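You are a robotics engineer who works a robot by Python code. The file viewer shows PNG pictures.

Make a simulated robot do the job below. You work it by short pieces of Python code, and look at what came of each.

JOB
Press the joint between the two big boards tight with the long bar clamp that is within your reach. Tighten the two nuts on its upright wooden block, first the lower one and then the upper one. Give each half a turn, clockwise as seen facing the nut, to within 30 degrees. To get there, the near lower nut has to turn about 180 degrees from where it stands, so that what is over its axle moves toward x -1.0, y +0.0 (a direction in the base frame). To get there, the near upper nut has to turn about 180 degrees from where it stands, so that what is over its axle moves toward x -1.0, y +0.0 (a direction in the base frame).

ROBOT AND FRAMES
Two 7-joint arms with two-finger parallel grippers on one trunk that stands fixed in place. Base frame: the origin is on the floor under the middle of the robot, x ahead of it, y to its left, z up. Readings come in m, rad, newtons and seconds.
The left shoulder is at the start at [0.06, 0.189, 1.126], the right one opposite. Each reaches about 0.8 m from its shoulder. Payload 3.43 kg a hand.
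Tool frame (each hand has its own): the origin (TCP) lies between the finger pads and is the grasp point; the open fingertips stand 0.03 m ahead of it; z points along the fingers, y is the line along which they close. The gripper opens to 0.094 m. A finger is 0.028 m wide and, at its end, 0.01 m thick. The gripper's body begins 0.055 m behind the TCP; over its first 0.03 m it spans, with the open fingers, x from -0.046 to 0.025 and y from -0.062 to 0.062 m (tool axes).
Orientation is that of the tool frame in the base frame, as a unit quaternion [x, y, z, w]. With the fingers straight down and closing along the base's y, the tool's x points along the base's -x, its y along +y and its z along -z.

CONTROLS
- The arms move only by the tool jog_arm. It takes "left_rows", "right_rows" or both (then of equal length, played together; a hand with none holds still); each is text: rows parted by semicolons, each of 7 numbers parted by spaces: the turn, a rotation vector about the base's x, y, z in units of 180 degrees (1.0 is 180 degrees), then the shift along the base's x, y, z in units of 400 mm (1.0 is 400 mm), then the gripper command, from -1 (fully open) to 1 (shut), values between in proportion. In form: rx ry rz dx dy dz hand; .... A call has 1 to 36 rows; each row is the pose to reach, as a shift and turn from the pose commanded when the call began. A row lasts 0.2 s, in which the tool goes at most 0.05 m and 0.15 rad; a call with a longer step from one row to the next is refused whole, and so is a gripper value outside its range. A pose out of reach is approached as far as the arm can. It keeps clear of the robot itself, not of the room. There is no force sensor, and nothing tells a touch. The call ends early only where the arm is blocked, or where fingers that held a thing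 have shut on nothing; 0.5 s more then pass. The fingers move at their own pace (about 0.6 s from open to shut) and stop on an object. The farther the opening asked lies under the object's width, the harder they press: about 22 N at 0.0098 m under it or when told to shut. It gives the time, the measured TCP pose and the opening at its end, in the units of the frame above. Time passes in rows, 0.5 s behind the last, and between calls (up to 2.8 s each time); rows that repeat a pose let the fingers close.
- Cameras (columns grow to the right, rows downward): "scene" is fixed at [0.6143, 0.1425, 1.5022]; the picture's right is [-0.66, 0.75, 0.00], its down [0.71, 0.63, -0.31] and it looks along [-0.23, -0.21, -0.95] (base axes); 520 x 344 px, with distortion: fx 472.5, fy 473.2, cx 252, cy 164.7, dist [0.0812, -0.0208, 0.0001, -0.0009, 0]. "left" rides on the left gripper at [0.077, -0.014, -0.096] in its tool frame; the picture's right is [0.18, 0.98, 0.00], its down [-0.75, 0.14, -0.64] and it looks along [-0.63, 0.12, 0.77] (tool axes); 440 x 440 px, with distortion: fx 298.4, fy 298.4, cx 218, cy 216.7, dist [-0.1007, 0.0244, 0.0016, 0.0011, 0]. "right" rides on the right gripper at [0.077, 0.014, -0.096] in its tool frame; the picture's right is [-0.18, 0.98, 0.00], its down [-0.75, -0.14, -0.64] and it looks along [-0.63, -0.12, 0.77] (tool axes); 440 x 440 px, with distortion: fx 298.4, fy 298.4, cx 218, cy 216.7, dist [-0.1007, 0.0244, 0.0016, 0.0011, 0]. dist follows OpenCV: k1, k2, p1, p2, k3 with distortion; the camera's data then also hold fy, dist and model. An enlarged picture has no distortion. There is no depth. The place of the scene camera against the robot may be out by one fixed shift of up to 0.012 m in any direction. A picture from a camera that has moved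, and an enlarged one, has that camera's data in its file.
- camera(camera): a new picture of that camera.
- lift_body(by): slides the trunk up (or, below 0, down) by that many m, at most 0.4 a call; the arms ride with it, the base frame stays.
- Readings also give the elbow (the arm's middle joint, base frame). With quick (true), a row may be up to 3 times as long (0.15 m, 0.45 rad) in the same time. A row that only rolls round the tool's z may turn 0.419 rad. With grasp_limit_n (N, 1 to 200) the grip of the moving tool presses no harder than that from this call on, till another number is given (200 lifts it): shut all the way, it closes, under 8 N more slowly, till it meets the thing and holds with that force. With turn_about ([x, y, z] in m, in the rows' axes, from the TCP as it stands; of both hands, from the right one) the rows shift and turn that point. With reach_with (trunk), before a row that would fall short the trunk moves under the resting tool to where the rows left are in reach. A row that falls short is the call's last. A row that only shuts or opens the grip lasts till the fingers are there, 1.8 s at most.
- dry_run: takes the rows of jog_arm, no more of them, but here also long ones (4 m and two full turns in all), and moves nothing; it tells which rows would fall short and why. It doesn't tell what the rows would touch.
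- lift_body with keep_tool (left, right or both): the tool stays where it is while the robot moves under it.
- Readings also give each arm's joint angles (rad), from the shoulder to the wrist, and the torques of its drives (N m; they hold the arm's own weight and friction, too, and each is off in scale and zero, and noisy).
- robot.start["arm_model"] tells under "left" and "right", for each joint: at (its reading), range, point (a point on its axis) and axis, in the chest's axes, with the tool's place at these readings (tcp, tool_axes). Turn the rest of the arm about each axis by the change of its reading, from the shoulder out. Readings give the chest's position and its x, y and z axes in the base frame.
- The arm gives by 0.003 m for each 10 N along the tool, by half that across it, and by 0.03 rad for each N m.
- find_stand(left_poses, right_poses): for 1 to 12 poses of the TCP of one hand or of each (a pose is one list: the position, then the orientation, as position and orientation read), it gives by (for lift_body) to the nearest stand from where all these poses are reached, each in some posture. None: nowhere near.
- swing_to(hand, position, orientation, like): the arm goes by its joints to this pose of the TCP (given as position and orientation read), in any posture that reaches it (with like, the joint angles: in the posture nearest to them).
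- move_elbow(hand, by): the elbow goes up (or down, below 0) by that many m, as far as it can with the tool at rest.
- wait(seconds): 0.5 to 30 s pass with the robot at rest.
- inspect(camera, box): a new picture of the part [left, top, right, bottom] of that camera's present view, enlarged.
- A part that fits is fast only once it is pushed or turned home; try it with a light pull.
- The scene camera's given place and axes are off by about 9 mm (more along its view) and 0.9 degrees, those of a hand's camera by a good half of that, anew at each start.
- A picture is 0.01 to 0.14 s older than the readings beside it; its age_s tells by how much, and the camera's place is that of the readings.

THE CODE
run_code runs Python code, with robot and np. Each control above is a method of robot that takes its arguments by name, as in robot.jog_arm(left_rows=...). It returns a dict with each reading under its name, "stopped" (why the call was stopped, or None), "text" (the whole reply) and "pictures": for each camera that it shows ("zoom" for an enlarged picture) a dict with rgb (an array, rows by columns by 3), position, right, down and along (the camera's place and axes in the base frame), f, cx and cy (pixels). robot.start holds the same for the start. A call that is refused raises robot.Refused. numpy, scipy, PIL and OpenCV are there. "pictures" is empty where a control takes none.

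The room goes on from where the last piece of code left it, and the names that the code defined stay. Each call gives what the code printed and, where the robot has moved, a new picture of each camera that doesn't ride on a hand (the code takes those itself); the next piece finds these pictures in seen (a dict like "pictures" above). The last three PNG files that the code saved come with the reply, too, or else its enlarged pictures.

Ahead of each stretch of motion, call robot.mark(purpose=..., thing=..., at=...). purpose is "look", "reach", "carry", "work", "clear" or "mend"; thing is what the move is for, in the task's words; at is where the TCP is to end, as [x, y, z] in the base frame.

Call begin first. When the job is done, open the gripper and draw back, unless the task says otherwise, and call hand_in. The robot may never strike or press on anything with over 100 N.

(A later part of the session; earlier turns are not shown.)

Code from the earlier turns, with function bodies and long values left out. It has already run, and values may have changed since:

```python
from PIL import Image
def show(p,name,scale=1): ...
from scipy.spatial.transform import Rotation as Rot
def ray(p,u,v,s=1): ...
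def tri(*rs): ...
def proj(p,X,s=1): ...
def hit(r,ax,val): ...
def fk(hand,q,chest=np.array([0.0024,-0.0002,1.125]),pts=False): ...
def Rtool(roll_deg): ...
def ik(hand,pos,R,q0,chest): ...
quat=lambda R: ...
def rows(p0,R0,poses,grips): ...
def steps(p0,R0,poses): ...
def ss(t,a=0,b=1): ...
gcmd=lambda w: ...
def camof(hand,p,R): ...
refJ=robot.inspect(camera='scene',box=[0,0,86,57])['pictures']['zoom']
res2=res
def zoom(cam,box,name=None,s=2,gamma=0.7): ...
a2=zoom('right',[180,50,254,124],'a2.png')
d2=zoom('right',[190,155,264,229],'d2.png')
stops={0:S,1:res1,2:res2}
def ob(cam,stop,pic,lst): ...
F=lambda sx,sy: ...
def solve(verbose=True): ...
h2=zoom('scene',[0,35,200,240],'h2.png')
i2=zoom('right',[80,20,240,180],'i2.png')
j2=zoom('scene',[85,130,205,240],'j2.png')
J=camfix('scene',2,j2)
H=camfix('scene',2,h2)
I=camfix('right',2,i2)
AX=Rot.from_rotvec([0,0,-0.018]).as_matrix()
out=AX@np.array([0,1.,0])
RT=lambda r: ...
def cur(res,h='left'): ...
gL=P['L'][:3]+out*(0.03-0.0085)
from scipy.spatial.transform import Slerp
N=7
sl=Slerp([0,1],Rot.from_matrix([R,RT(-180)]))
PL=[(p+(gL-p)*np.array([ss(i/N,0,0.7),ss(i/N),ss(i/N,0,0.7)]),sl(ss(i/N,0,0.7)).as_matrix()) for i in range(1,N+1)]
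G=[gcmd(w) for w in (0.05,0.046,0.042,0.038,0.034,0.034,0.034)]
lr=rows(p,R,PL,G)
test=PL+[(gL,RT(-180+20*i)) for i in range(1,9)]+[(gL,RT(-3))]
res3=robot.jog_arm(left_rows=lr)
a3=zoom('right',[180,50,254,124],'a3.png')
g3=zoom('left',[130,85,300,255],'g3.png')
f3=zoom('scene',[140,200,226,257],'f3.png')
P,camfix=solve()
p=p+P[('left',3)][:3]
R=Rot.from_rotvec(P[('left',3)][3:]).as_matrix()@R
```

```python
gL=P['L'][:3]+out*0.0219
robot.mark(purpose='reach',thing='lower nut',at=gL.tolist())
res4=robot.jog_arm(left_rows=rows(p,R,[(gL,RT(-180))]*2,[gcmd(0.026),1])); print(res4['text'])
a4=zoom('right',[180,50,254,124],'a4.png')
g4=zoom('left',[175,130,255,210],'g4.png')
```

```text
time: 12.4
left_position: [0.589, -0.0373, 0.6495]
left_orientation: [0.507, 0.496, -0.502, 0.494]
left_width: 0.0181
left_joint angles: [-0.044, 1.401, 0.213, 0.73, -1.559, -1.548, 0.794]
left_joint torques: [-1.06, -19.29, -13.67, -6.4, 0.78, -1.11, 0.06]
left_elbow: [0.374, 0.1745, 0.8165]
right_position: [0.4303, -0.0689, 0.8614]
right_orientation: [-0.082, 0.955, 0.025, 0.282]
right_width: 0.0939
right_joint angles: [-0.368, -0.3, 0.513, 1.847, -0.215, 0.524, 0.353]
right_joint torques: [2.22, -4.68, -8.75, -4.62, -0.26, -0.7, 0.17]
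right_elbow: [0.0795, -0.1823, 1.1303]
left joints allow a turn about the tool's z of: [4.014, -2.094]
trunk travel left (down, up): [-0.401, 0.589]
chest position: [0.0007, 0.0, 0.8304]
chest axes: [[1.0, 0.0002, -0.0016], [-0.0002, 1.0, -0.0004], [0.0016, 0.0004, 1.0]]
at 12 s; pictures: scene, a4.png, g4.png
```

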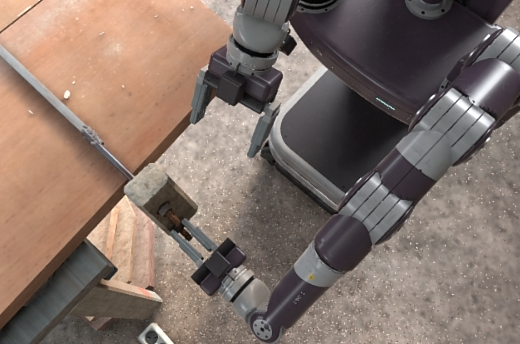

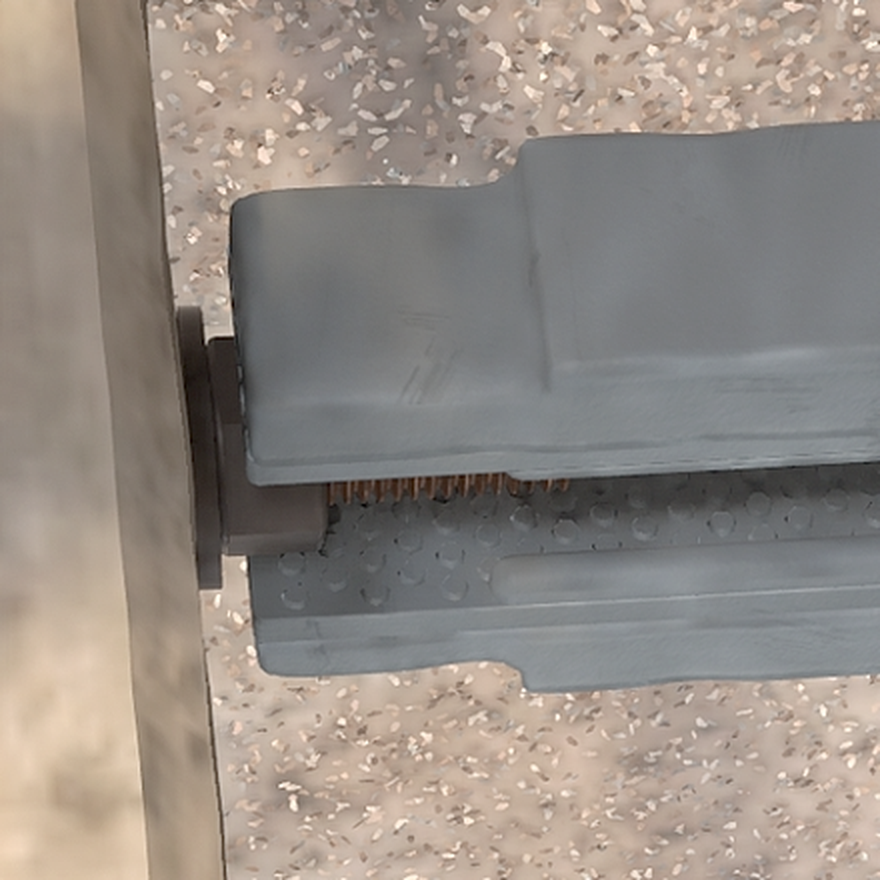

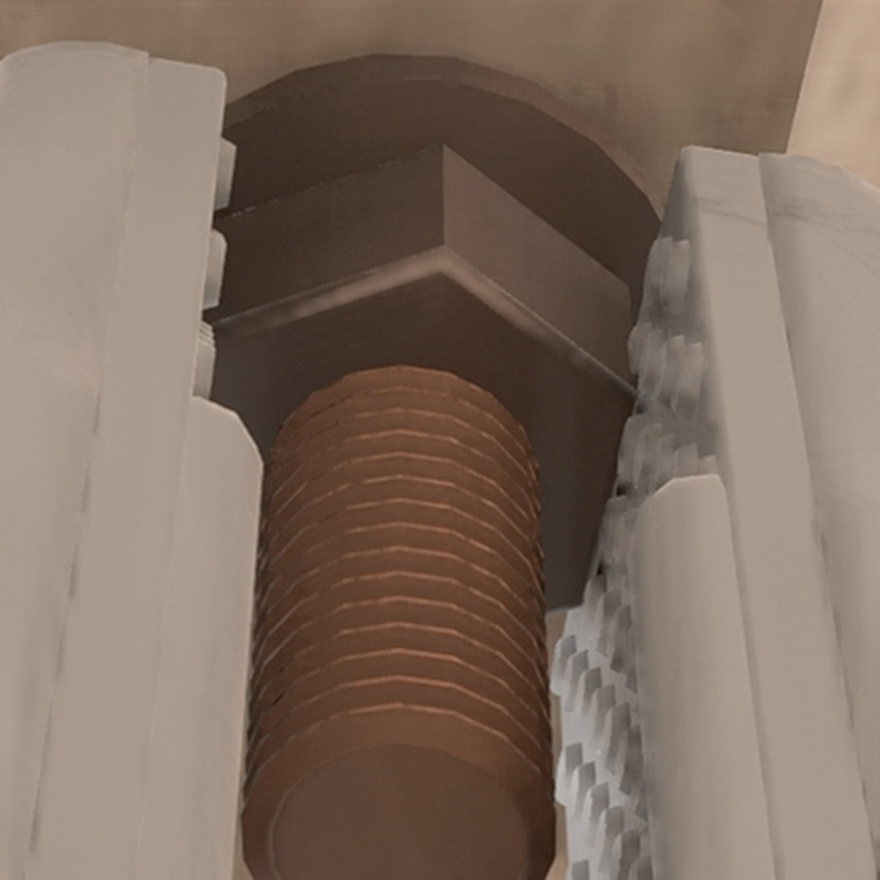

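```python
def turn_rows(angs,adv=0.0004,g=1):
    return '; '.join(' '.join('%.5f'%v for v in np.r_[-out*a/180,-out*adv*a/angs[-1]/0.4,g]) for a in angs)
robot.mark(purpose='work',thing='lower nut',at=gL.tolist())
res5=robot.jog_arm(left_rows=turn_rows([7,19,33,47,61,75,85,90],adv=0)); print(res5['text'])
a5=zoom('right',[180,50,254,124],'a5.png')
g5=zoom('left',[175,130,255,210],'g5.png')
```

```text
time: 14.3
left_position: [0.5887, -0.0378, 0.6494]
left_orientation: [0.708, -0.009, -0.004, 0.707]
left_width: 0.0181
left_joint angles: [-0.044, 1.351, 0.415, 0.513, -1.555, -1.553, -0.716]
left_joint torques: [-0.75, -17.48, -11.21, -5.26, 0.38, -0.3, 0.0]
left_elbow: [0.3616, 0.1771, 0.7992]
right_position: [0.4302, -0.0692, 0.8613]
right_orientation: [-0.081, 0.956, 0.025, 0.282]
right_width: 0.0939
right_joint angles: [-0.368, -0.298, 0.513, 1.845, -0.215, 0.524, 0.353]
right_joint torques: [2.33, -4.91, -8.84, -4.53, -0.3, -0.7, 0.2]
right_elbow: [0.0795, -0.1823, 1.1303]
left joints allow a turn about the tool's z of: [2.443, -3.84]
trunk travel left (down, up): [-0.401, 0.589]
chest position: [0.0004, -0.0001, 0.8304]
chest axes: [[1.0, 0.0, -0.0012], [0.0, 1.0, -0.0002], [0.0012, 0.0002, 1.0]]
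at 14 s; pictures: scene, a5.png, g5.png
```

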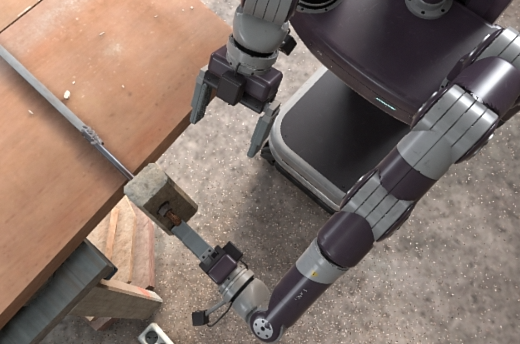

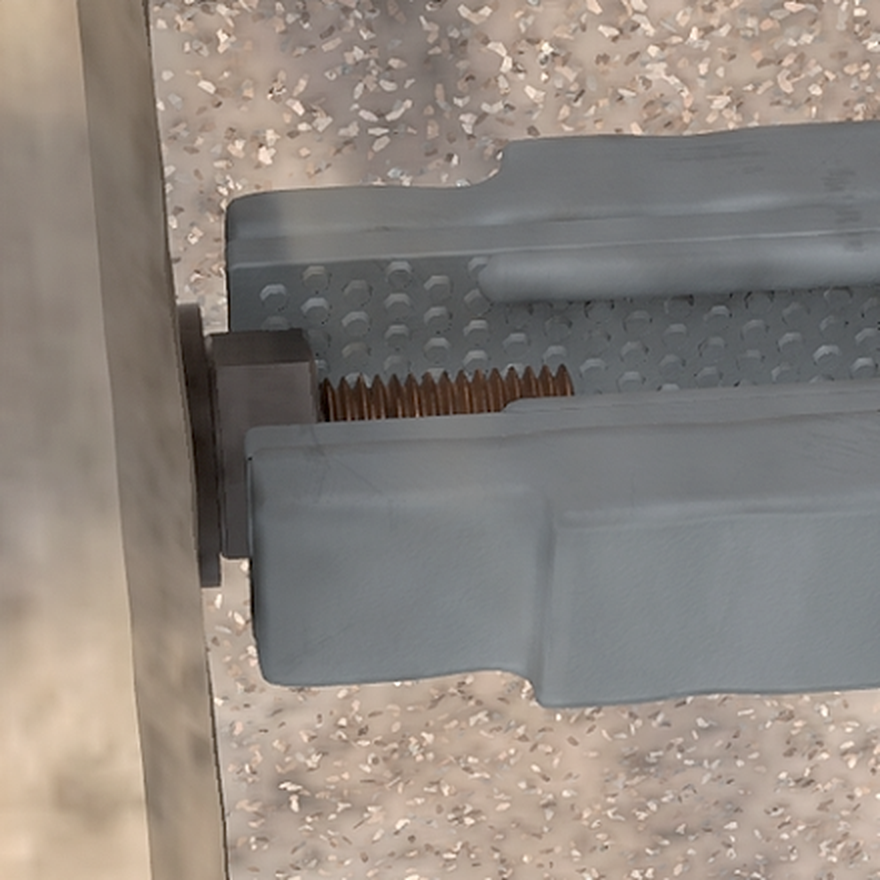

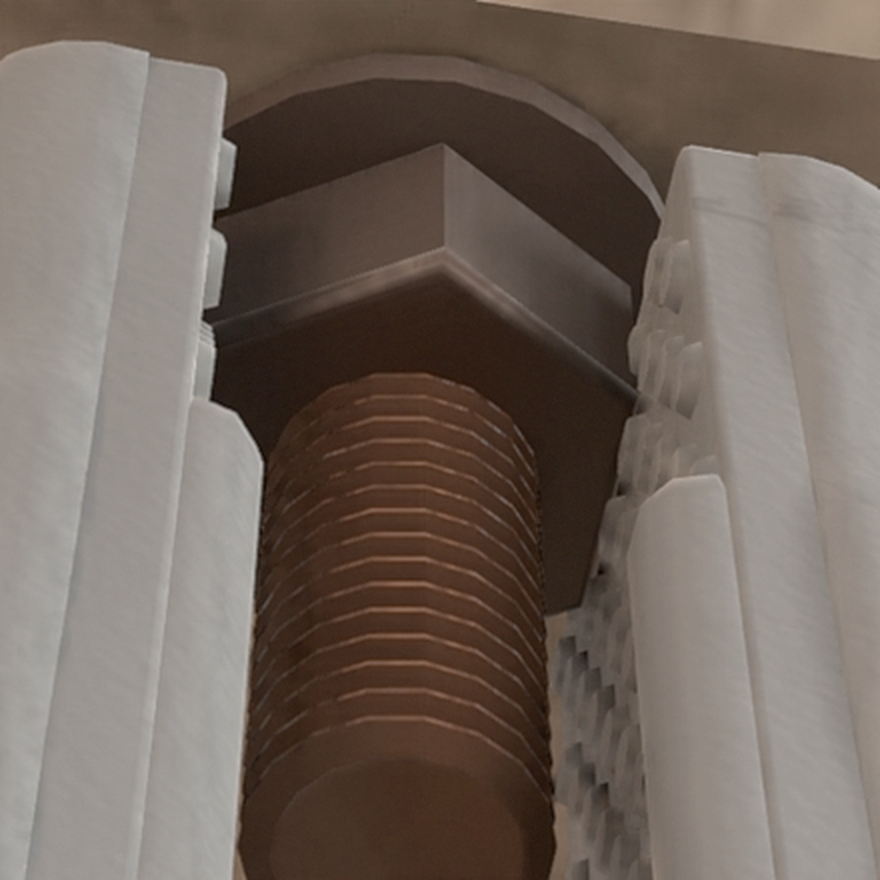

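```python
robot.mark(purpose='work',thing='lower nut',at=gL.tolist())
res6=robot.jog_arm(left_rows=turn_rows([7,19,33,47,61,75,85,90],adv=0.0004)); print(res6['text'])
a6=zoom('right',[180,50,254,124],'a6.png')
g6=zoom('left',[175,130,255,210],'g6.png')
d6=zoom('right',[190,155,264,229],'d6.png')
```

```text
time: 16.3
left_position: [0.5872, -0.0389, 0.6502]
left_orientation: [-0.494, 0.506, -0.497, -0.503]
left_width: 0.0181
left_joint angles: [-0.044, 1.332, 0.567, 0.314, -1.555, -1.55, -2.22]
left_joint torques: [-0.29, -18.53, -13.2, -6.75, 0.88, -0.77, 0.09]
left_elbow: [0.3536, 0.1751, 0.7836]
right_position: [0.4302, -0.0692, 0.8613]
right_orientation: [-0.081, 0.956, 0.025, 0.282]
right_width: 0.0939
right_joint angles: [-0.368, -0.3, 0.513, 1.847, -0.215, 0.522, 0.353]
right_joint torques: [2.39, -4.61, -8.92, -4.52, -0.28, -0.7, 0.15]
right_elbow: [0.0795, -0.1823, 1.1303]
left joints allow a turn about the tool's z of: [0.873, -5.411]
trunk travel left (down, up): [-0.401, 0.589]
chest position: [0.0006, -0.0002, 0.8306]
chest axes: [[1.0, 0.0001, -0.0015], [-0.0001, 1.0, -0.0002], [0.0015, 0.0002, 1.0]]
at 16 s; pictures: scene, a6.png, g6.png, d6.png
```

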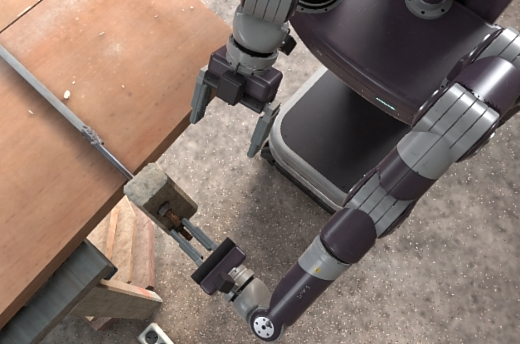

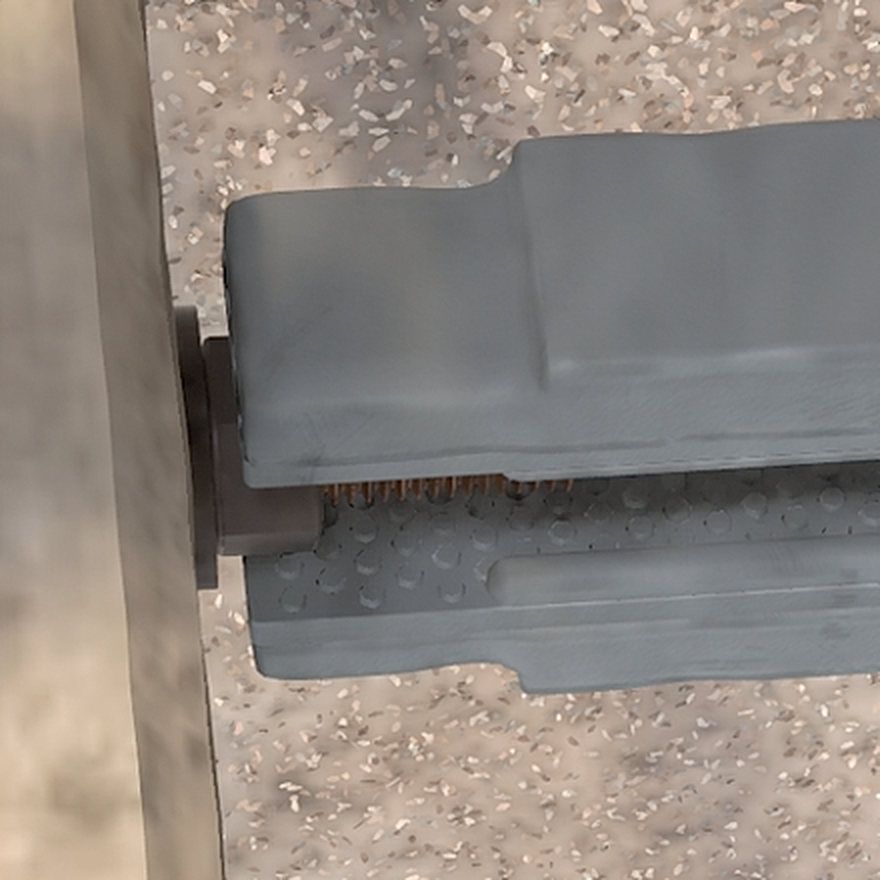

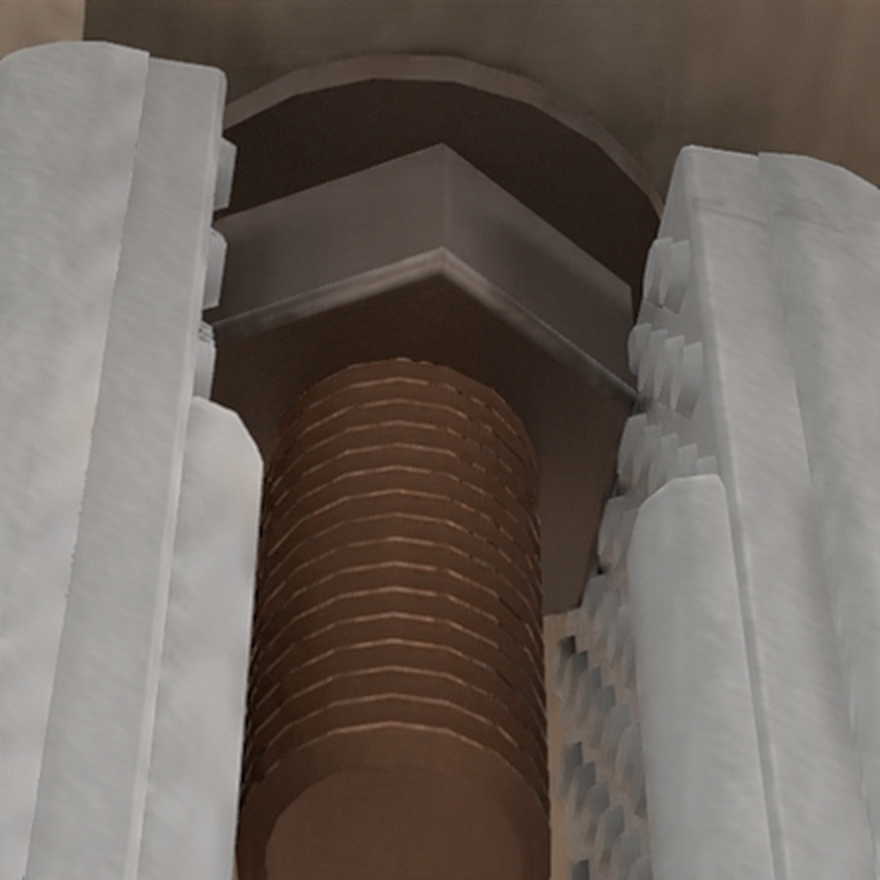

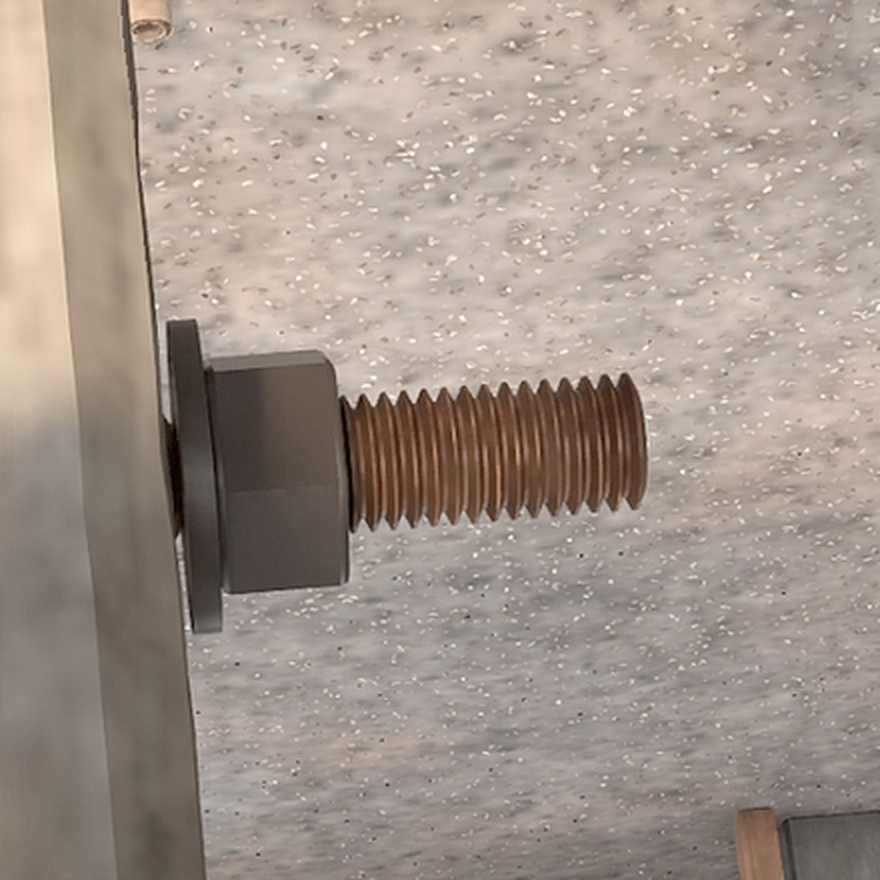

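```python
cp=gL-out*0.0004
gU=gL+(P['U'][:3]-P['L'][:3])
def rr_(cp,lst): # (pos, roll change in deg, grip)
    return '; '.join(' '.join('%.5f'%v for v in np.r_[-out*a/180,(p-cp)/0.4,g]) for p,a,g in lst)
go=gcmd(0.036)
A=[(cp,0,go),(cp+out*0.012,-3,go),(cp+out*0.030,-11,go),(cp+out*0.044,-19,go)]
cp2=A[-1][0]; N=20; B=[]
for i in range(1,N+1):
    t=i/N
    s=ss(t,0,0.66)
    back=0.044+0.010*ss(t,0,0.2)-0.054*ss(t,0.52,1)
    B.append((cp+(gU-cp)*s+out*back,-min(161,8.4*i),go))
test=[(p_,RT(a)) for p_,a,g in A]+[(p_,RT(a-19)) for p_,a,g in B]
print(steps(cp,RT(0),test))
for p_,a,g in B: print((p_-gU).round(4),round(a-19))
dr=robot.dry_run(left_rows=rr_(cp,A+[(p_,a-19,g) for p_,a,g in B]))['text'];print(dr)
if 'every row' in dr:
    robot.mark(purpose='clear',thing='lower nut',at=cp2.tolist())
    res7=robot.jog_arm(left_rows=rr_(cp,A)); print(res7['text'])
    a7=zoom('right',[180,50,254,124],'a7.png')
    if res7['stopped'] is None and res7['left_width']>0.03:
        robot.mark(purpose='reach',thing='upper nut',at=gU.tolist())
        res8=robot.jog_arm(left_rows=rr_(cp2,B)); print(res8['text'])
        d8=zoom('right',[190,155,264,229],'d8.png')
        g8=zoom('left',[130,85,300,255],'g8.png')
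```

```text
(np.float64(0.018), 0.1466076571675243)
[ 0.0011  0.0457 -0.1337] -27
[ 0.0012  0.0491 -0.1275] -36
[ 0.0012  0.0526 -0.1181] -44
[ 0.0012  0.0541 -0.1061] -53
[ 0.0012  0.0541 -0.0922] -61
[ 0.0011  0.0541 -0.0772] -69
[ 0.0011  0.0541 -0.0618] -78
[ 0.0011  0.054  -0.0467] -86
[ 0.001   0.054  -0.0325] -95
[ 0.001   0.054  -0.0201] -103
[ 0.001   0.0534 -0.0101] -111
[ 0.0009  0.05   -0.0032] -120
[ 0.0008  0.0443 -0.0001] -128
[0.0007 0.0369 0.    ] -137
[0.0005 0.0287 0.    ] -145
[0.0004 0.0203 0.    ] -153
[0.0002 0.0125 0.    ] -162
[0.0001 0.0061 0.    ] -170
[0.     0.0016 0.    ] -179
[0. 0. 0.] -180
every row is in reach
time: 17.8
left_position: [0.5882, 0.0044, 0.6486]
left_orientation: [0.572, -0.415, 0.407, 0.579]
left_width: 0.0362
left_joint angles: [0.038, 1.335, 0.513, 0.394, -1.602, -1.614, -1.913]
left_joint torques: [-0.52, -18.16, -12.37, -6.54, 0.71, -1.33, 0.07]
left_elbow: [0.3596, 0.2001, 0.7928]
right_position: [0.4304, -0.0692, 0.8613]
right_orientation: [-0.081, 0.956, 0.025, 0.282]
right_width: 0.0939
right_joint angles: [-0.368, -0.3, 0.513, 1.847, -0.215, 0.522, 0.353]
right_joint torques: [2.24, -4.78, -8.79, -4.63, -0.33, -0.67, 0.23]
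right_elbow: [0.0795, -0.1823, 1.1303]
left joints allow a turn about the tool's z of: [1.222, -5.061]
trunk travel left (down, up): [-0.401, 0.589]
chest position: [0.0009, -0.0001, 0.8306]
chest axes: [[1.0, -0.0001, -0.0017], [0.0001, 1.0, -0.0003], [0.0017, 0.0003, 1.0]]
time: 22.2
left_position: [0.5885, -0.0416, 0.7832]
left_orientation: [0.505, 0.495, -0.505, 0.495]
left_width: 0.0362
left_joint angles: [-0.047, 1.026, 0.244, 0.972, -1.553, -1.548, 0.894]
left_joint torques: [0.01, -17.93, -14.61, -6.43, 0.75, -1.29, 0.07]
left_elbow: [0.3554, 0.1753, 0.9258]
right_position: [0.4303, -0.0694, 0.8613]
right_orientation: [-0.081, 0.956, 0.025, 0.282]
right_width: 0.0939
right_joint angles: [-0.368, -0.3, 0.513, 1.847, -0.215, 0.522, 0.353]
right_joint torques: [2.21, -4.8, -8.75, -4.54, -0.26, -0.7, 0.2]
right_elbow: [0.0795, -0.1823, 1.1303]
left joints allow a turn about the tool's z of: [4.189, -2.094]
trunk travel left (down, up): [-0.401, 0.589]
chest position: [0.0008, -0.0003, 0.8306]
chest axes: [[1.0, 0.0, -0.0016], [0.0, 1.0, 0.0], [0.0016, 0.0, 1.0]]
at 22 s; pictures: scene, a7.png, d8.png, g8.png
```

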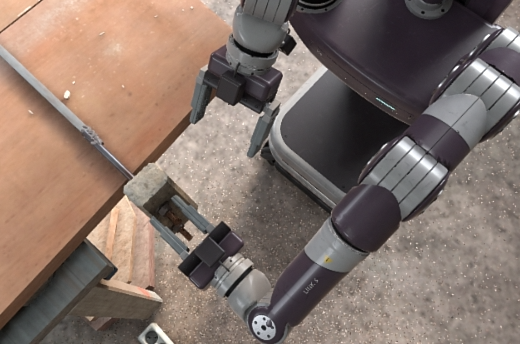

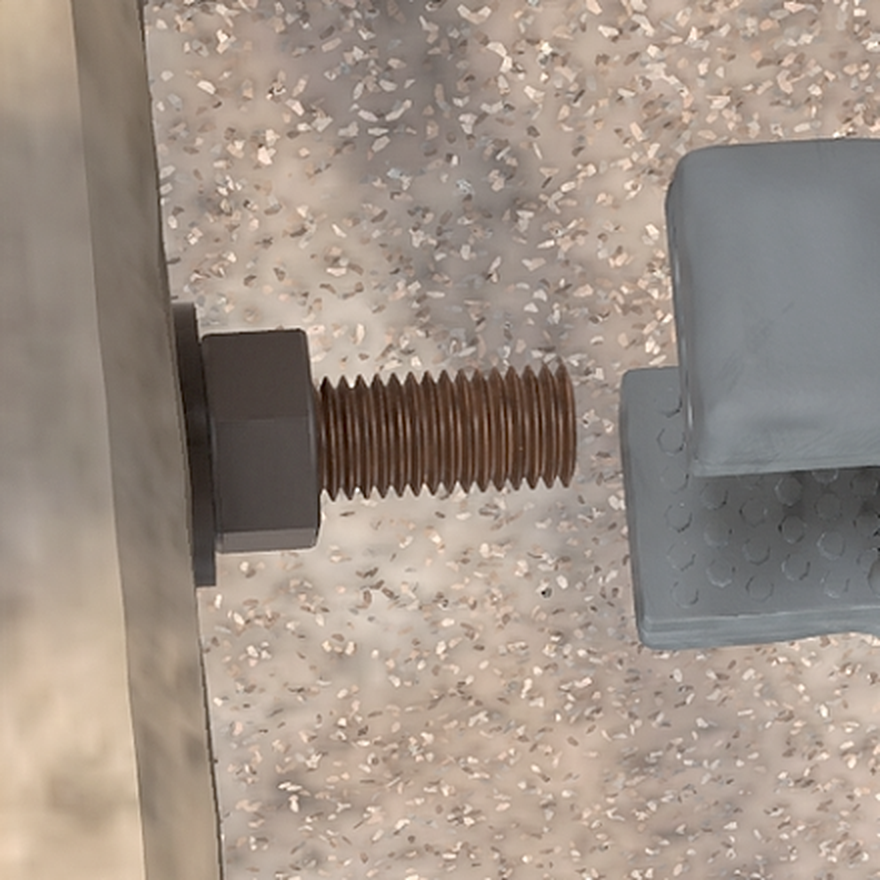

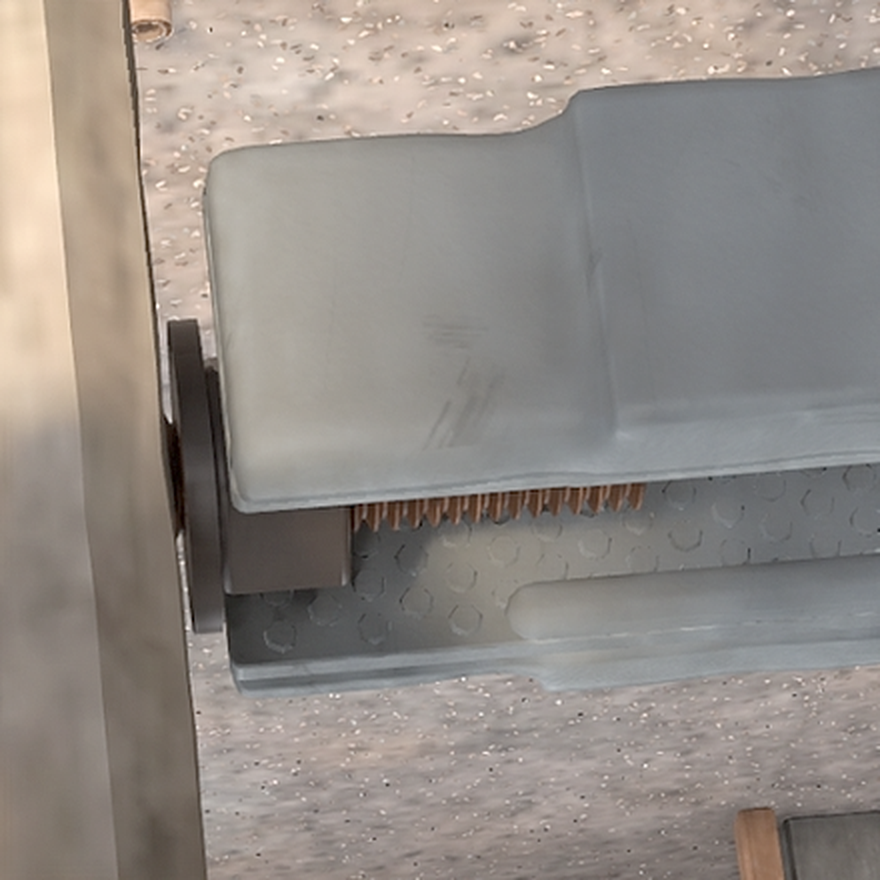

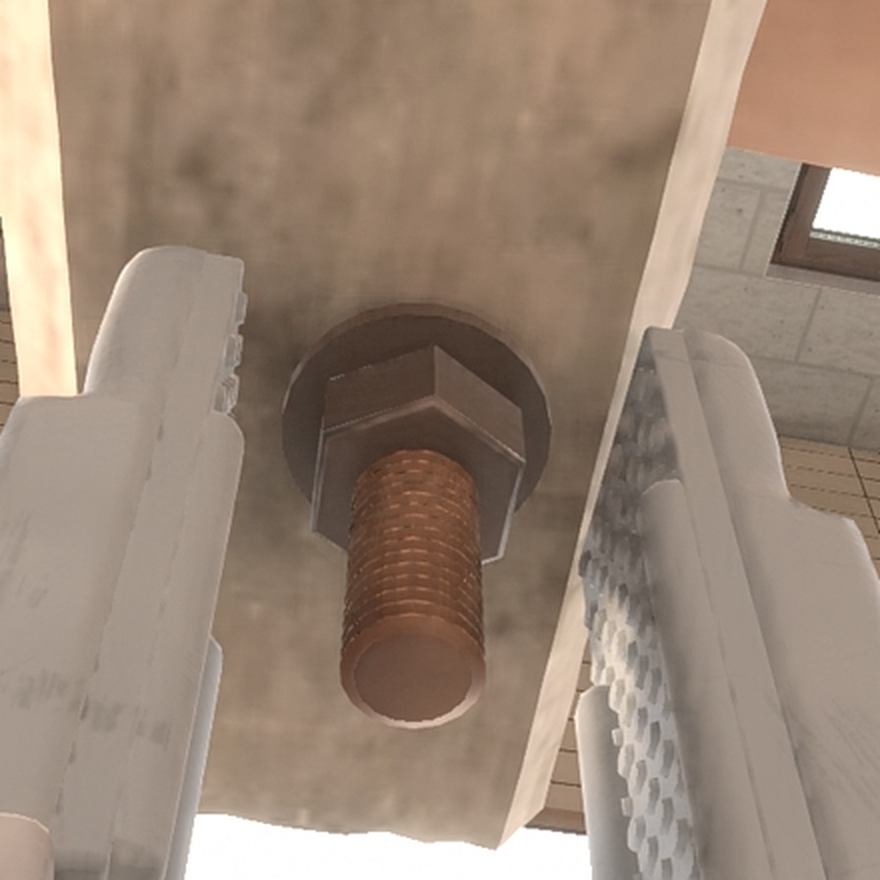

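```python
stops[8]=res8
ob('right',8,d8,[(F(-1,1),(231,665)),(F(-1,-1),(237,513)),(('T','U'),(645,441)),(('C','U',0,'b'),(231,593)),(('C','U',0,'f'),(345,586))])
ob('left',8,g8,[(F(1,-1),(243,259)),(F(1,1),(648,326)),(F(-1,1),(579,564)),(('T','U'),(413,677)),(('C','U',3,'f'),(436,394)),(('C','U',2,'f'),(323,431)),(('C','U',1,'f'),(311,531)),(('C','U',4,'f'),(525,462)),(('C','U',5,'f'),(502,560)),(('C','U',3,'b'),(436,344)),(('C','U',2,'b'),(329,379)),(('C','U',4,'b'),(522,409))])
P,camfix=solve()
p,R=cur(res8); p=p+P[('left',8)][:3]; R=Rot.from_rotvec(P[('left',8)][3:]).as_matrix()@R
print('nut front in tool',R.T@(P['U'][:3]-p), Rot.from_matrix(RT(-180)@R.T).as_rotvec())
```

```text
scene [ 0.0019  0.009   0.0112 -0.0116 -0.0006  0.0094] [0.0012 0.0013 0.0024 0.0016 0.0017 0.0029]
left [-0.0035  0.003  -0.0012 -0.0102 -0.0003  0.0064] [0.0005 0.0004 0.0007 0.0027 0.0027 0.0021]
right [ 0.0044 -0.0026  0.001  -0.0035 -0.0012 -0.0001] [0.0011 0.001  0.001  0.0025 0.0029 0.0026]
fing [ 0.0136  0.0006  0.03   -0.0001] [0.0001 0.0001 0.0003 0.0003]
L [ 0.5877 -0.061   0.6488 -0.0068] [0.0003 0.0004 0.0004 0.0053]
U [ 0.5875 -0.0615  0.7856 -0.004 ] [0.0003 0.0004 0.0005 0.0062]
geo [0.0109 0.0098 0.0266] [0.0001 0.0001 0.0001]
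ax [ 0.0028 -0.0162] [0.0038 0.0035]
('left', 8) [-0.0003  0.0006 -0.0003  0.001   0.0003 -0.0001] [0.0003 0.0003 0.0003 0.0019 0.0019 0.0019]
('right', 8) [-0.0001 -0.0002 -0.0003 -0.0013  0.0013 -0.0002] [0.0004 0.0003 0.0003 0.0019 0.0017 0.0017]
rms px 1.8689319204598145
right 2 ('F', -1, 1) [6.087  2.1731]
right 2 ('F', 1, -1) [-0.2893 -5.3378]
left 3 ('F', -1, 1) [ 2.7908 -5.4166]
nut front in tool [-0.0027 -0.0002  0.0205] [-0.001  -0.0003  0.0021]
at 22 s; pictures: none, as the robot has not moved
```

```python
gU=P['U'][:3]+out*0.0216-np.array([0,0,0.0003])
robot.mark(purpose='reach',thing='upper nut',at=gU.tolist())
res9=robot.jog_arm(left_rows=rows(p,R,[(gU,RT(-180))]*2,[gcmd(0.030),1])); print(res9['text'])
d9=zoom('right',[190,155,264,229],'d9.png')
g9=zoom('left',[175,130,255,210],'g9.png')
```

```text
time: 23.2
left_position: [0.588, -0.0387, 0.7842]
left_orientation: [0.506, 0.496, -0.503, 0.495]
left_width: 0.0184
left_joint angles: [-0.044, 1.019, 0.246, 0.977, -1.555, -1.55, 0.895]
left_joint torques: [1.65, -22.53, -18.27, -8.37, 1.77, -2.22, 0.11]
left_elbow: [0.3578, 0.1767, 0.9274]
right_position: [0.4298, -0.0716, 0.8608]
right_orientation: [-0.082, 0.956, 0.026, 0.282]
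right_width: 0.0939
right_joint angles: [-0.37, -0.3, 0.513, 1.847, -0.216, 0.522, 0.354]
right_joint torques: [2.23, -4.95, -8.8, -4.4, -0.29, -0.69, 0.2]
right_elbow: [0.0795, -0.1823, 1.1303]
left joints allow a turn about the tool's z of: [4.189, -2.094]
trunk travel left (down, up): [-0.401, 0.589]
chest position: [0.0011, -0.0004, 0.8305]
chest axes: [[1.0, 0.0, -0.0021], [0.0, 1.0, 0.0002], [0.0021, -0.0002, 1.0]]
at 23 s; pictures: scene, d9.png, g9.png
```

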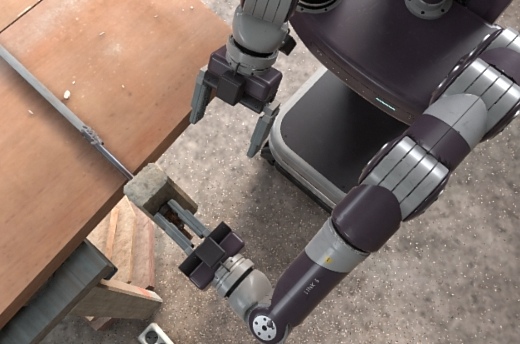

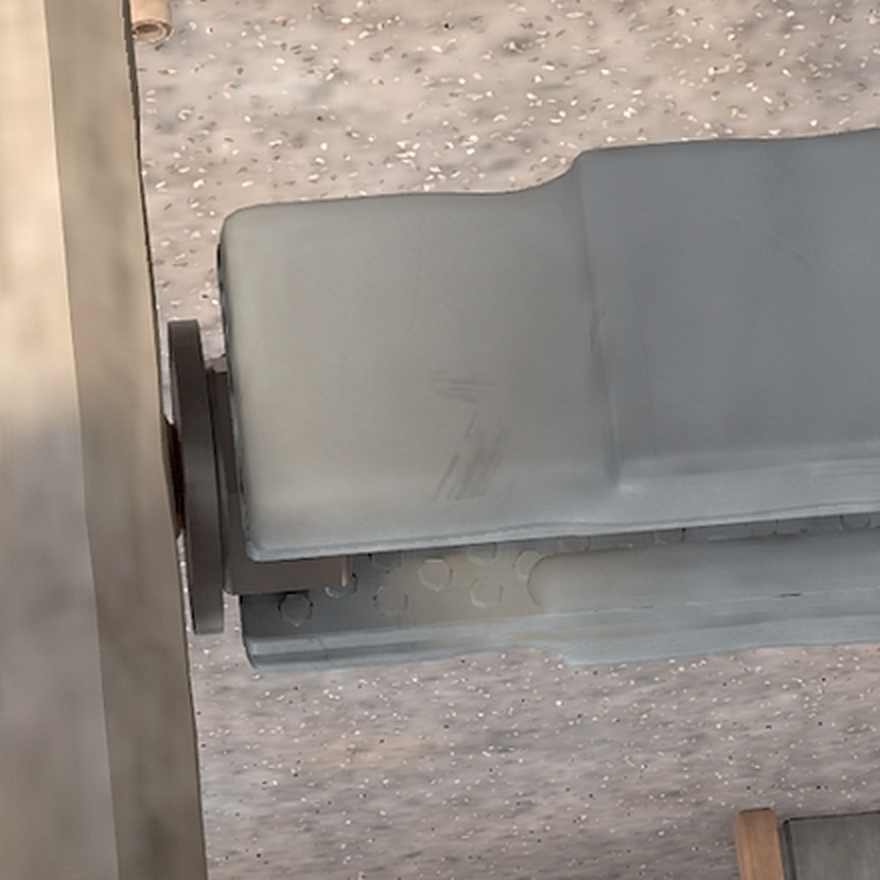

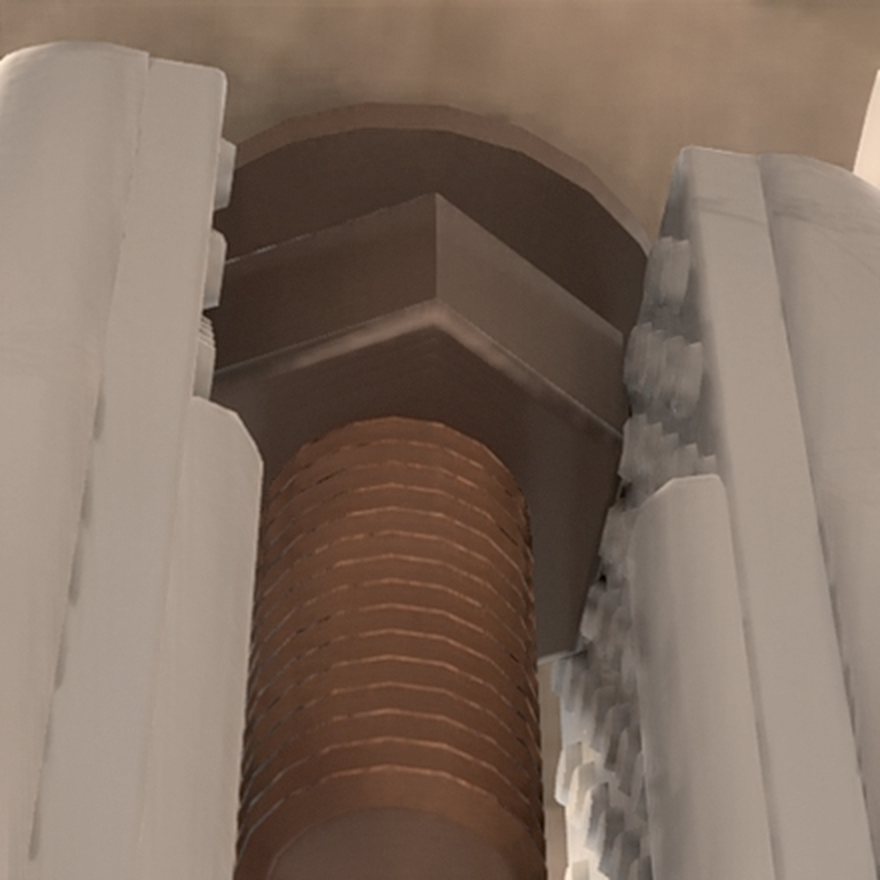

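```python
e=0.0018
def orb(a): return np.array([0,0,0.0007])+RT(-180+a)@np.array([e,0,0])-out*(0.0005+0.0008*a/180)
angs=[7,19,33,47,61,75,85,90]
robot.mark(purpose='work',thing='upper nut',at=(gU+orb(90)).tolist())
res10=robot.jog_arm(left_rows=rr_(np.zeros(3),[(orb(a),a,1) for a in angs])); print(res10['text'])
d10=zoom('right',[190,155,264,229],'d10.png')
g10=zoom('left',[175,130,255,210],'g10.png')
```

```text
time: 25.2
left_position: [0.5894, -0.0399, 0.7871]
left_orientation: [0.708, -0.007, -0.002, 0.706]
left_width: 0.0184
left_joint angles: [-0.045, 0.949, 0.424, 0.824, -1.555, -1.545, -0.637]
left_joint torques: [0.23, -23.4, -17.99, -8.66, 2.16, -2.81, 0.04]
left_elbow: [0.3529, 0.1748, 0.9215]
right_position: [0.43, -0.0715, 0.8607]
right_orientation: [-0.082, 0.956, 0.026, 0.282]
right_width: 0.0939
right_joint angles: [-0.37, -0.302, 0.513, 1.847, -0.216, 0.524, 0.354]
right_joint torques: [2.06, -5.33, -8.89, -4.38, -0.31, -0.67, 0.19]
right_elbow: [0.0787, -0.181, 1.1284]
left joints allow a turn about the tool's z of: [2.618, -3.665]
trunk travel left (down, up): [-0.401, 0.589]
chest position: [0.0022, 0.0006, 0.8304]
chest axes: [[1.0, 0.0, -0.0026], [0.0, 1.0, 0.0001], [0.0026, -0.0001, 1.0]]
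at 25 s; pictures: scene, d10.png, g10.png
```

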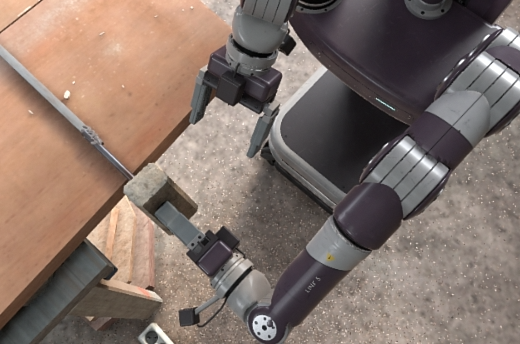

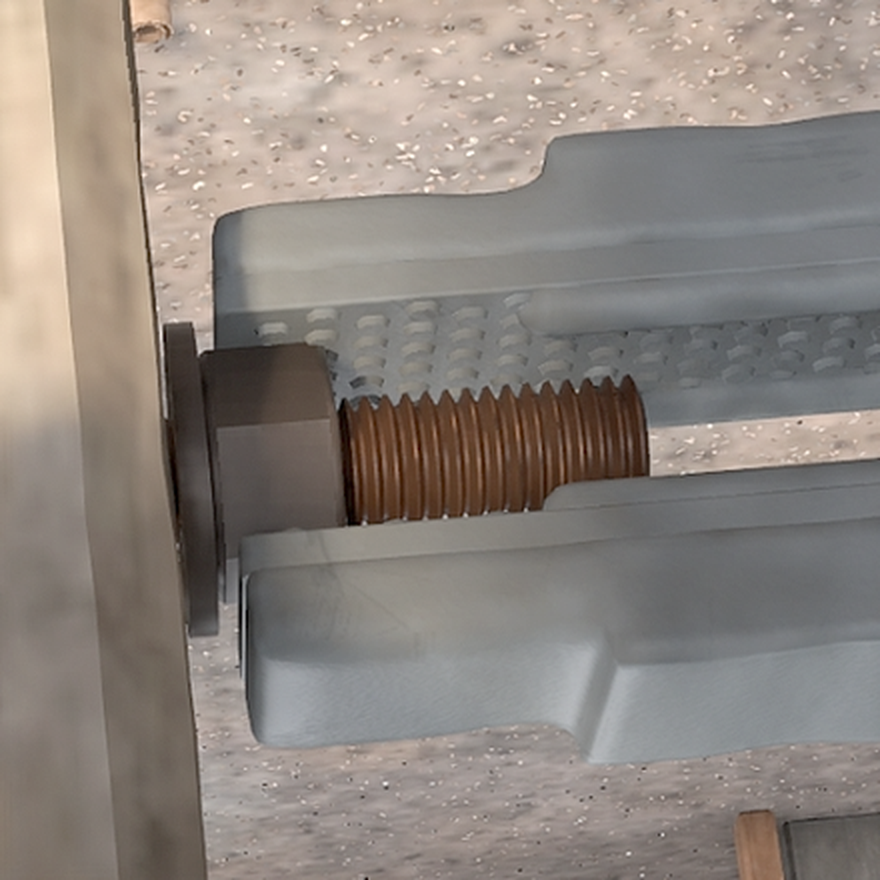

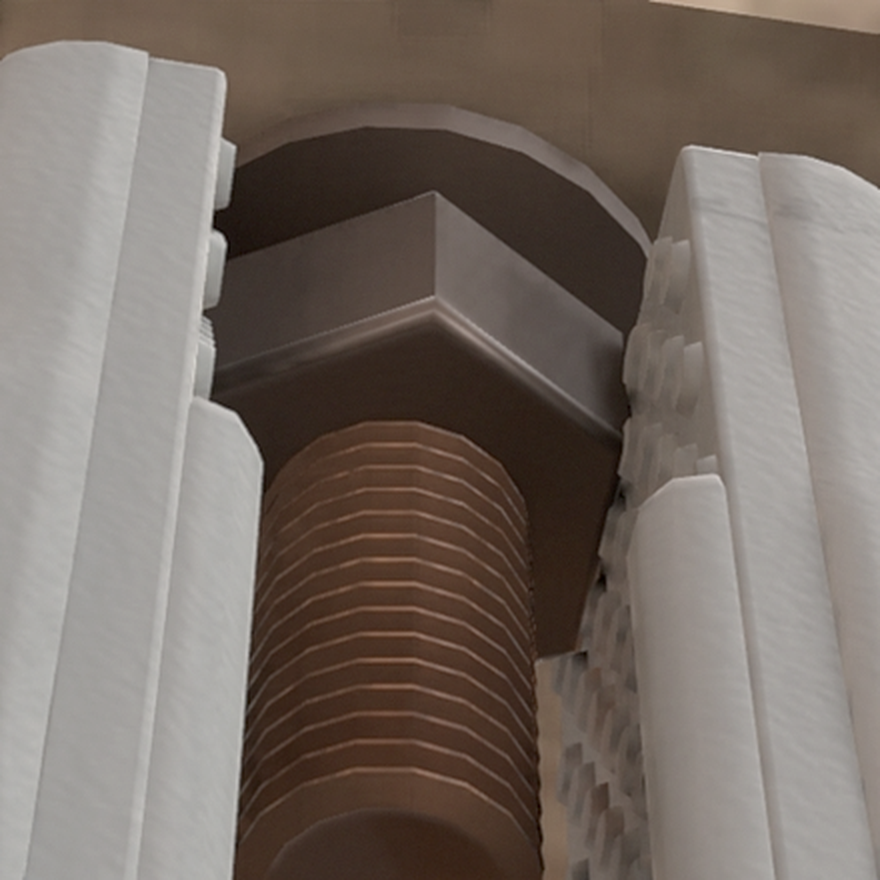

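```python
rel=np.array([-0.0005,0,-0.0012])
cp=gU+orb(180)+rel
robot.mark(purpose='work',thing='upper nut',at=cp.tolist())
res11=robot.jog_arm(left_rows=rr_(orb(90),[(orb(90+a)+rel*ss(a,0,40),a,1) for a in angs])); print(res11['text'])
d11=zoom('right',[190,155,264,229],'d11.png')
g11=zoom('left',[175,130,255,210],'g11.png')
for nm,seq in (('lower',(res4,res5,res6)),('upper',(res9,res10,res11))):
    print(nm,sum(np.degrees(Rot.from_matrix(cur(b)[1]@cur(a)[1].T).as_rotvec()@(-out)) for a,b in zip(seq,seq[1:])))
```

```text
time: 27.1
left_position: [0.5881, -0.0403, 0.7887]
left_orientation: [-0.494, 0.505, -0.498, -0.502]
left_width: 0.0184
left_joint angles: [-0.045, 0.874, 0.654, 0.6, -1.555, -1.545, -2.14]
left_joint torques: [0.17, -18.65, -14.82, -6.45, 0.95, -1.75, 0.05]
left_elbow: [0.3429, 0.1757, 0.9042]
right_position: [0.4296, -0.0715, 0.8609]
right_orientation: [-0.081, 0.956, 0.025, 0.282]
right_width: 0.0939
right_joint angles: [-0.37, -0.3, 0.513, 1.847, -0.216, 0.522, 0.354]
right_joint torques: [2.34, -4.5, -8.74, -4.6, -0.29, -0.72, 0.18]
right_elbow: [0.0784, -0.1819, 1.1319]
left joints allow a turn about the tool's z of: [1.047, -5.236]
trunk travel left (down, up): [-0.401, 0.589]
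chest position: [0.0017, 0.0007, 0.8305]
chest axes: [[1.0, 0.0001, -0.002], [-0.0001, 1.0, 0.0001], [0.002, -0.0001, 1.0]]
lower 180.1746176932108
upper 180.28829423812567
at 27 s; pictures: scene, d11.png, g11.png
```

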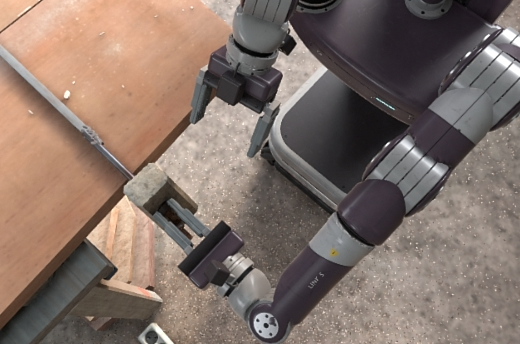

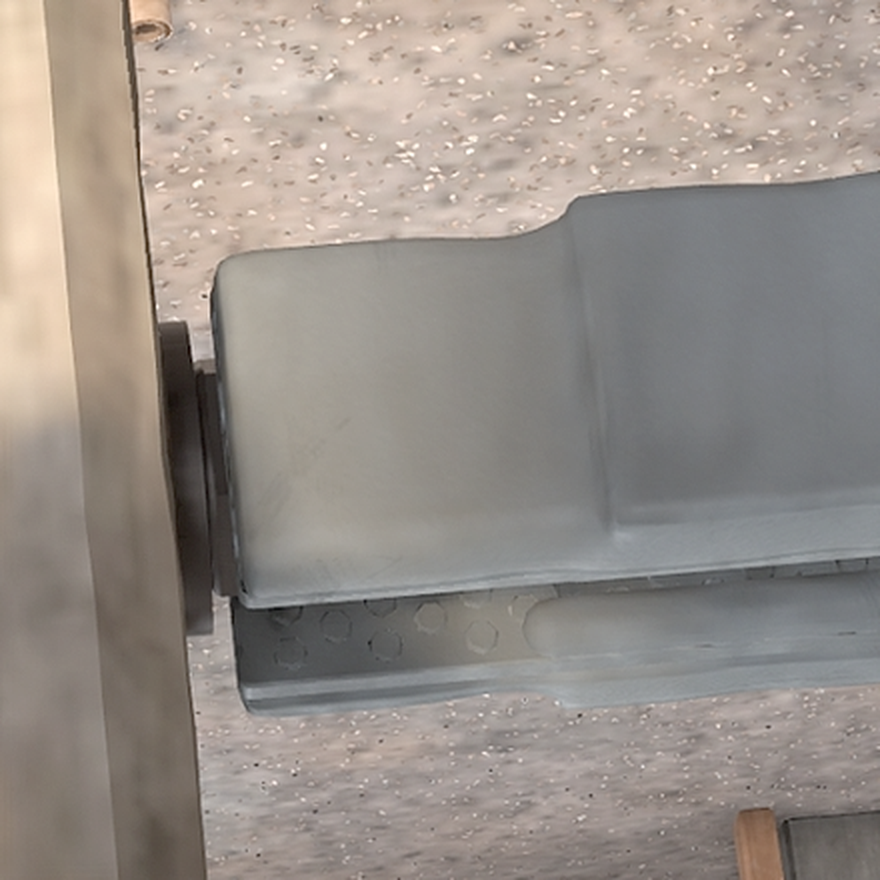

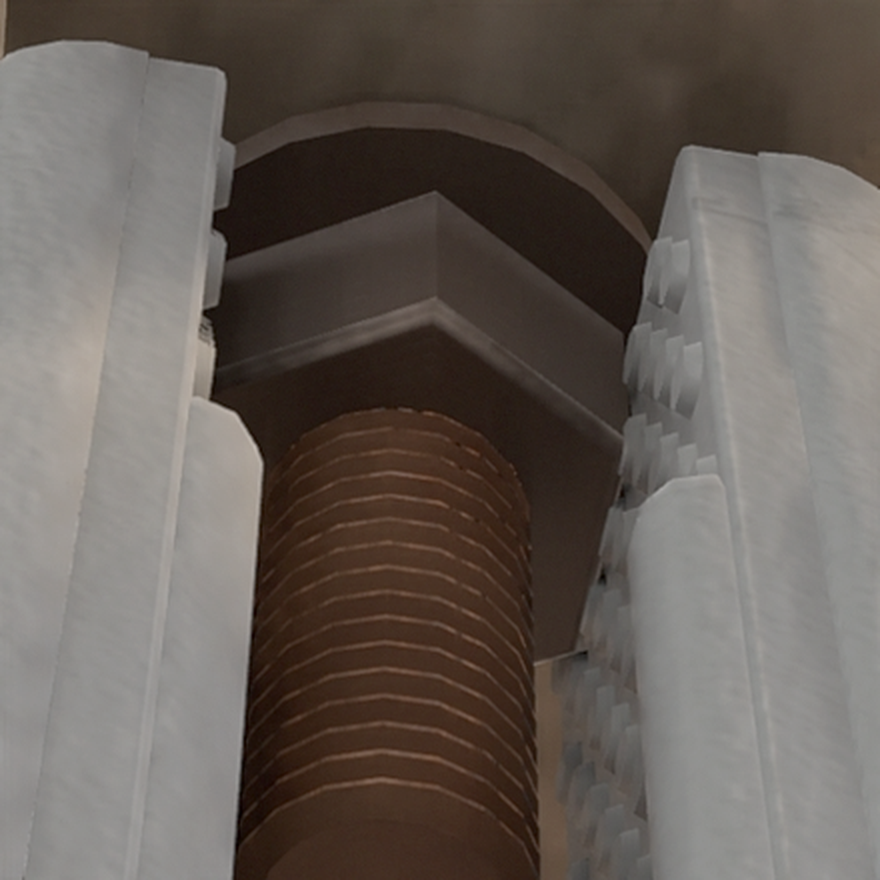

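```python
A=[(cp,0,gcmd(0.036))]+[(cp+out*d,0,gcmd(w)) for d,w in ((0.012,0.055),(0.04,0.075),(0.075,0.094),(0.105,0.094),(0.12,0.094))]
dr=robot.dry_run(left_rows=rr_(cp,A))['text'];print(dr)
robot.mark(purpose='clear',thing='upper nut',at=A[-1][0].tolist())
res12=robot.jog_arm(left_rows=rr_(cp,A)); print(res12['text'])
a12=zoom('right',[180,50,254,124]); d12=zoom('right',[190,155,264,229])
gm=lambda a:(255*(a/255.)**0.7).astype(np.uint8)
Image.fromarray(gm(np.vstack([np.hstack([a2['rgb'],a12['rgb']]),np.hstack([d2['rgb'],d12['rgb']])]))).save('nuts.png')
J2=zoom('scene',[0,0,86,57])
Image.fromarray(np.hstack([refJ['rgb'],J2['rgb']])).save('joint.png')
```

```text
every row is in reach
time: 29.4
left_position: [0.5881, 0.0811, 0.7875]
left_orientation: [-0.493, 0.507, -0.497, -0.503]
left_width: 0.0939
left_joint angles: [0.182, 0.944, 0.599, 0.548, -1.672, -1.745, -2.107]
left_joint torques: [-0.25, -16.99, -14.21, -6.65, 0.83, -0.96, 0.08]
left_elbow: [0.3433, 0.2405, 0.8937]
right_position: [0.4296, -0.0711, 0.8609]
right_orientation: [-0.082, 0.955, 0.025, 0.282]
right_width: 0.0939
right_joint angles: [-0.368, -0.3, 0.513, 1.847, -0.215, 0.522, 0.353]
right_joint torques: [2.26, -5.13, -8.79, -4.41, -0.27, -0.7, 0.17]
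right_elbow: [0.0784, -0.1819, 1.1319]
left joints allow a turn about the tool's z of: [1.047, -5.236]
trunk travel left (down, up): [-0.401, 0.589]
chest position: [0.002, 0.0004, 0.8315]
chest axes: [[1.0, 0.0001, -0.0016], [-0.0001, 1.0, -0.0004], [0.0016, 0.0004, 1.0]]
at 29 s; pictures: scene, nuts.png, joint.png
```

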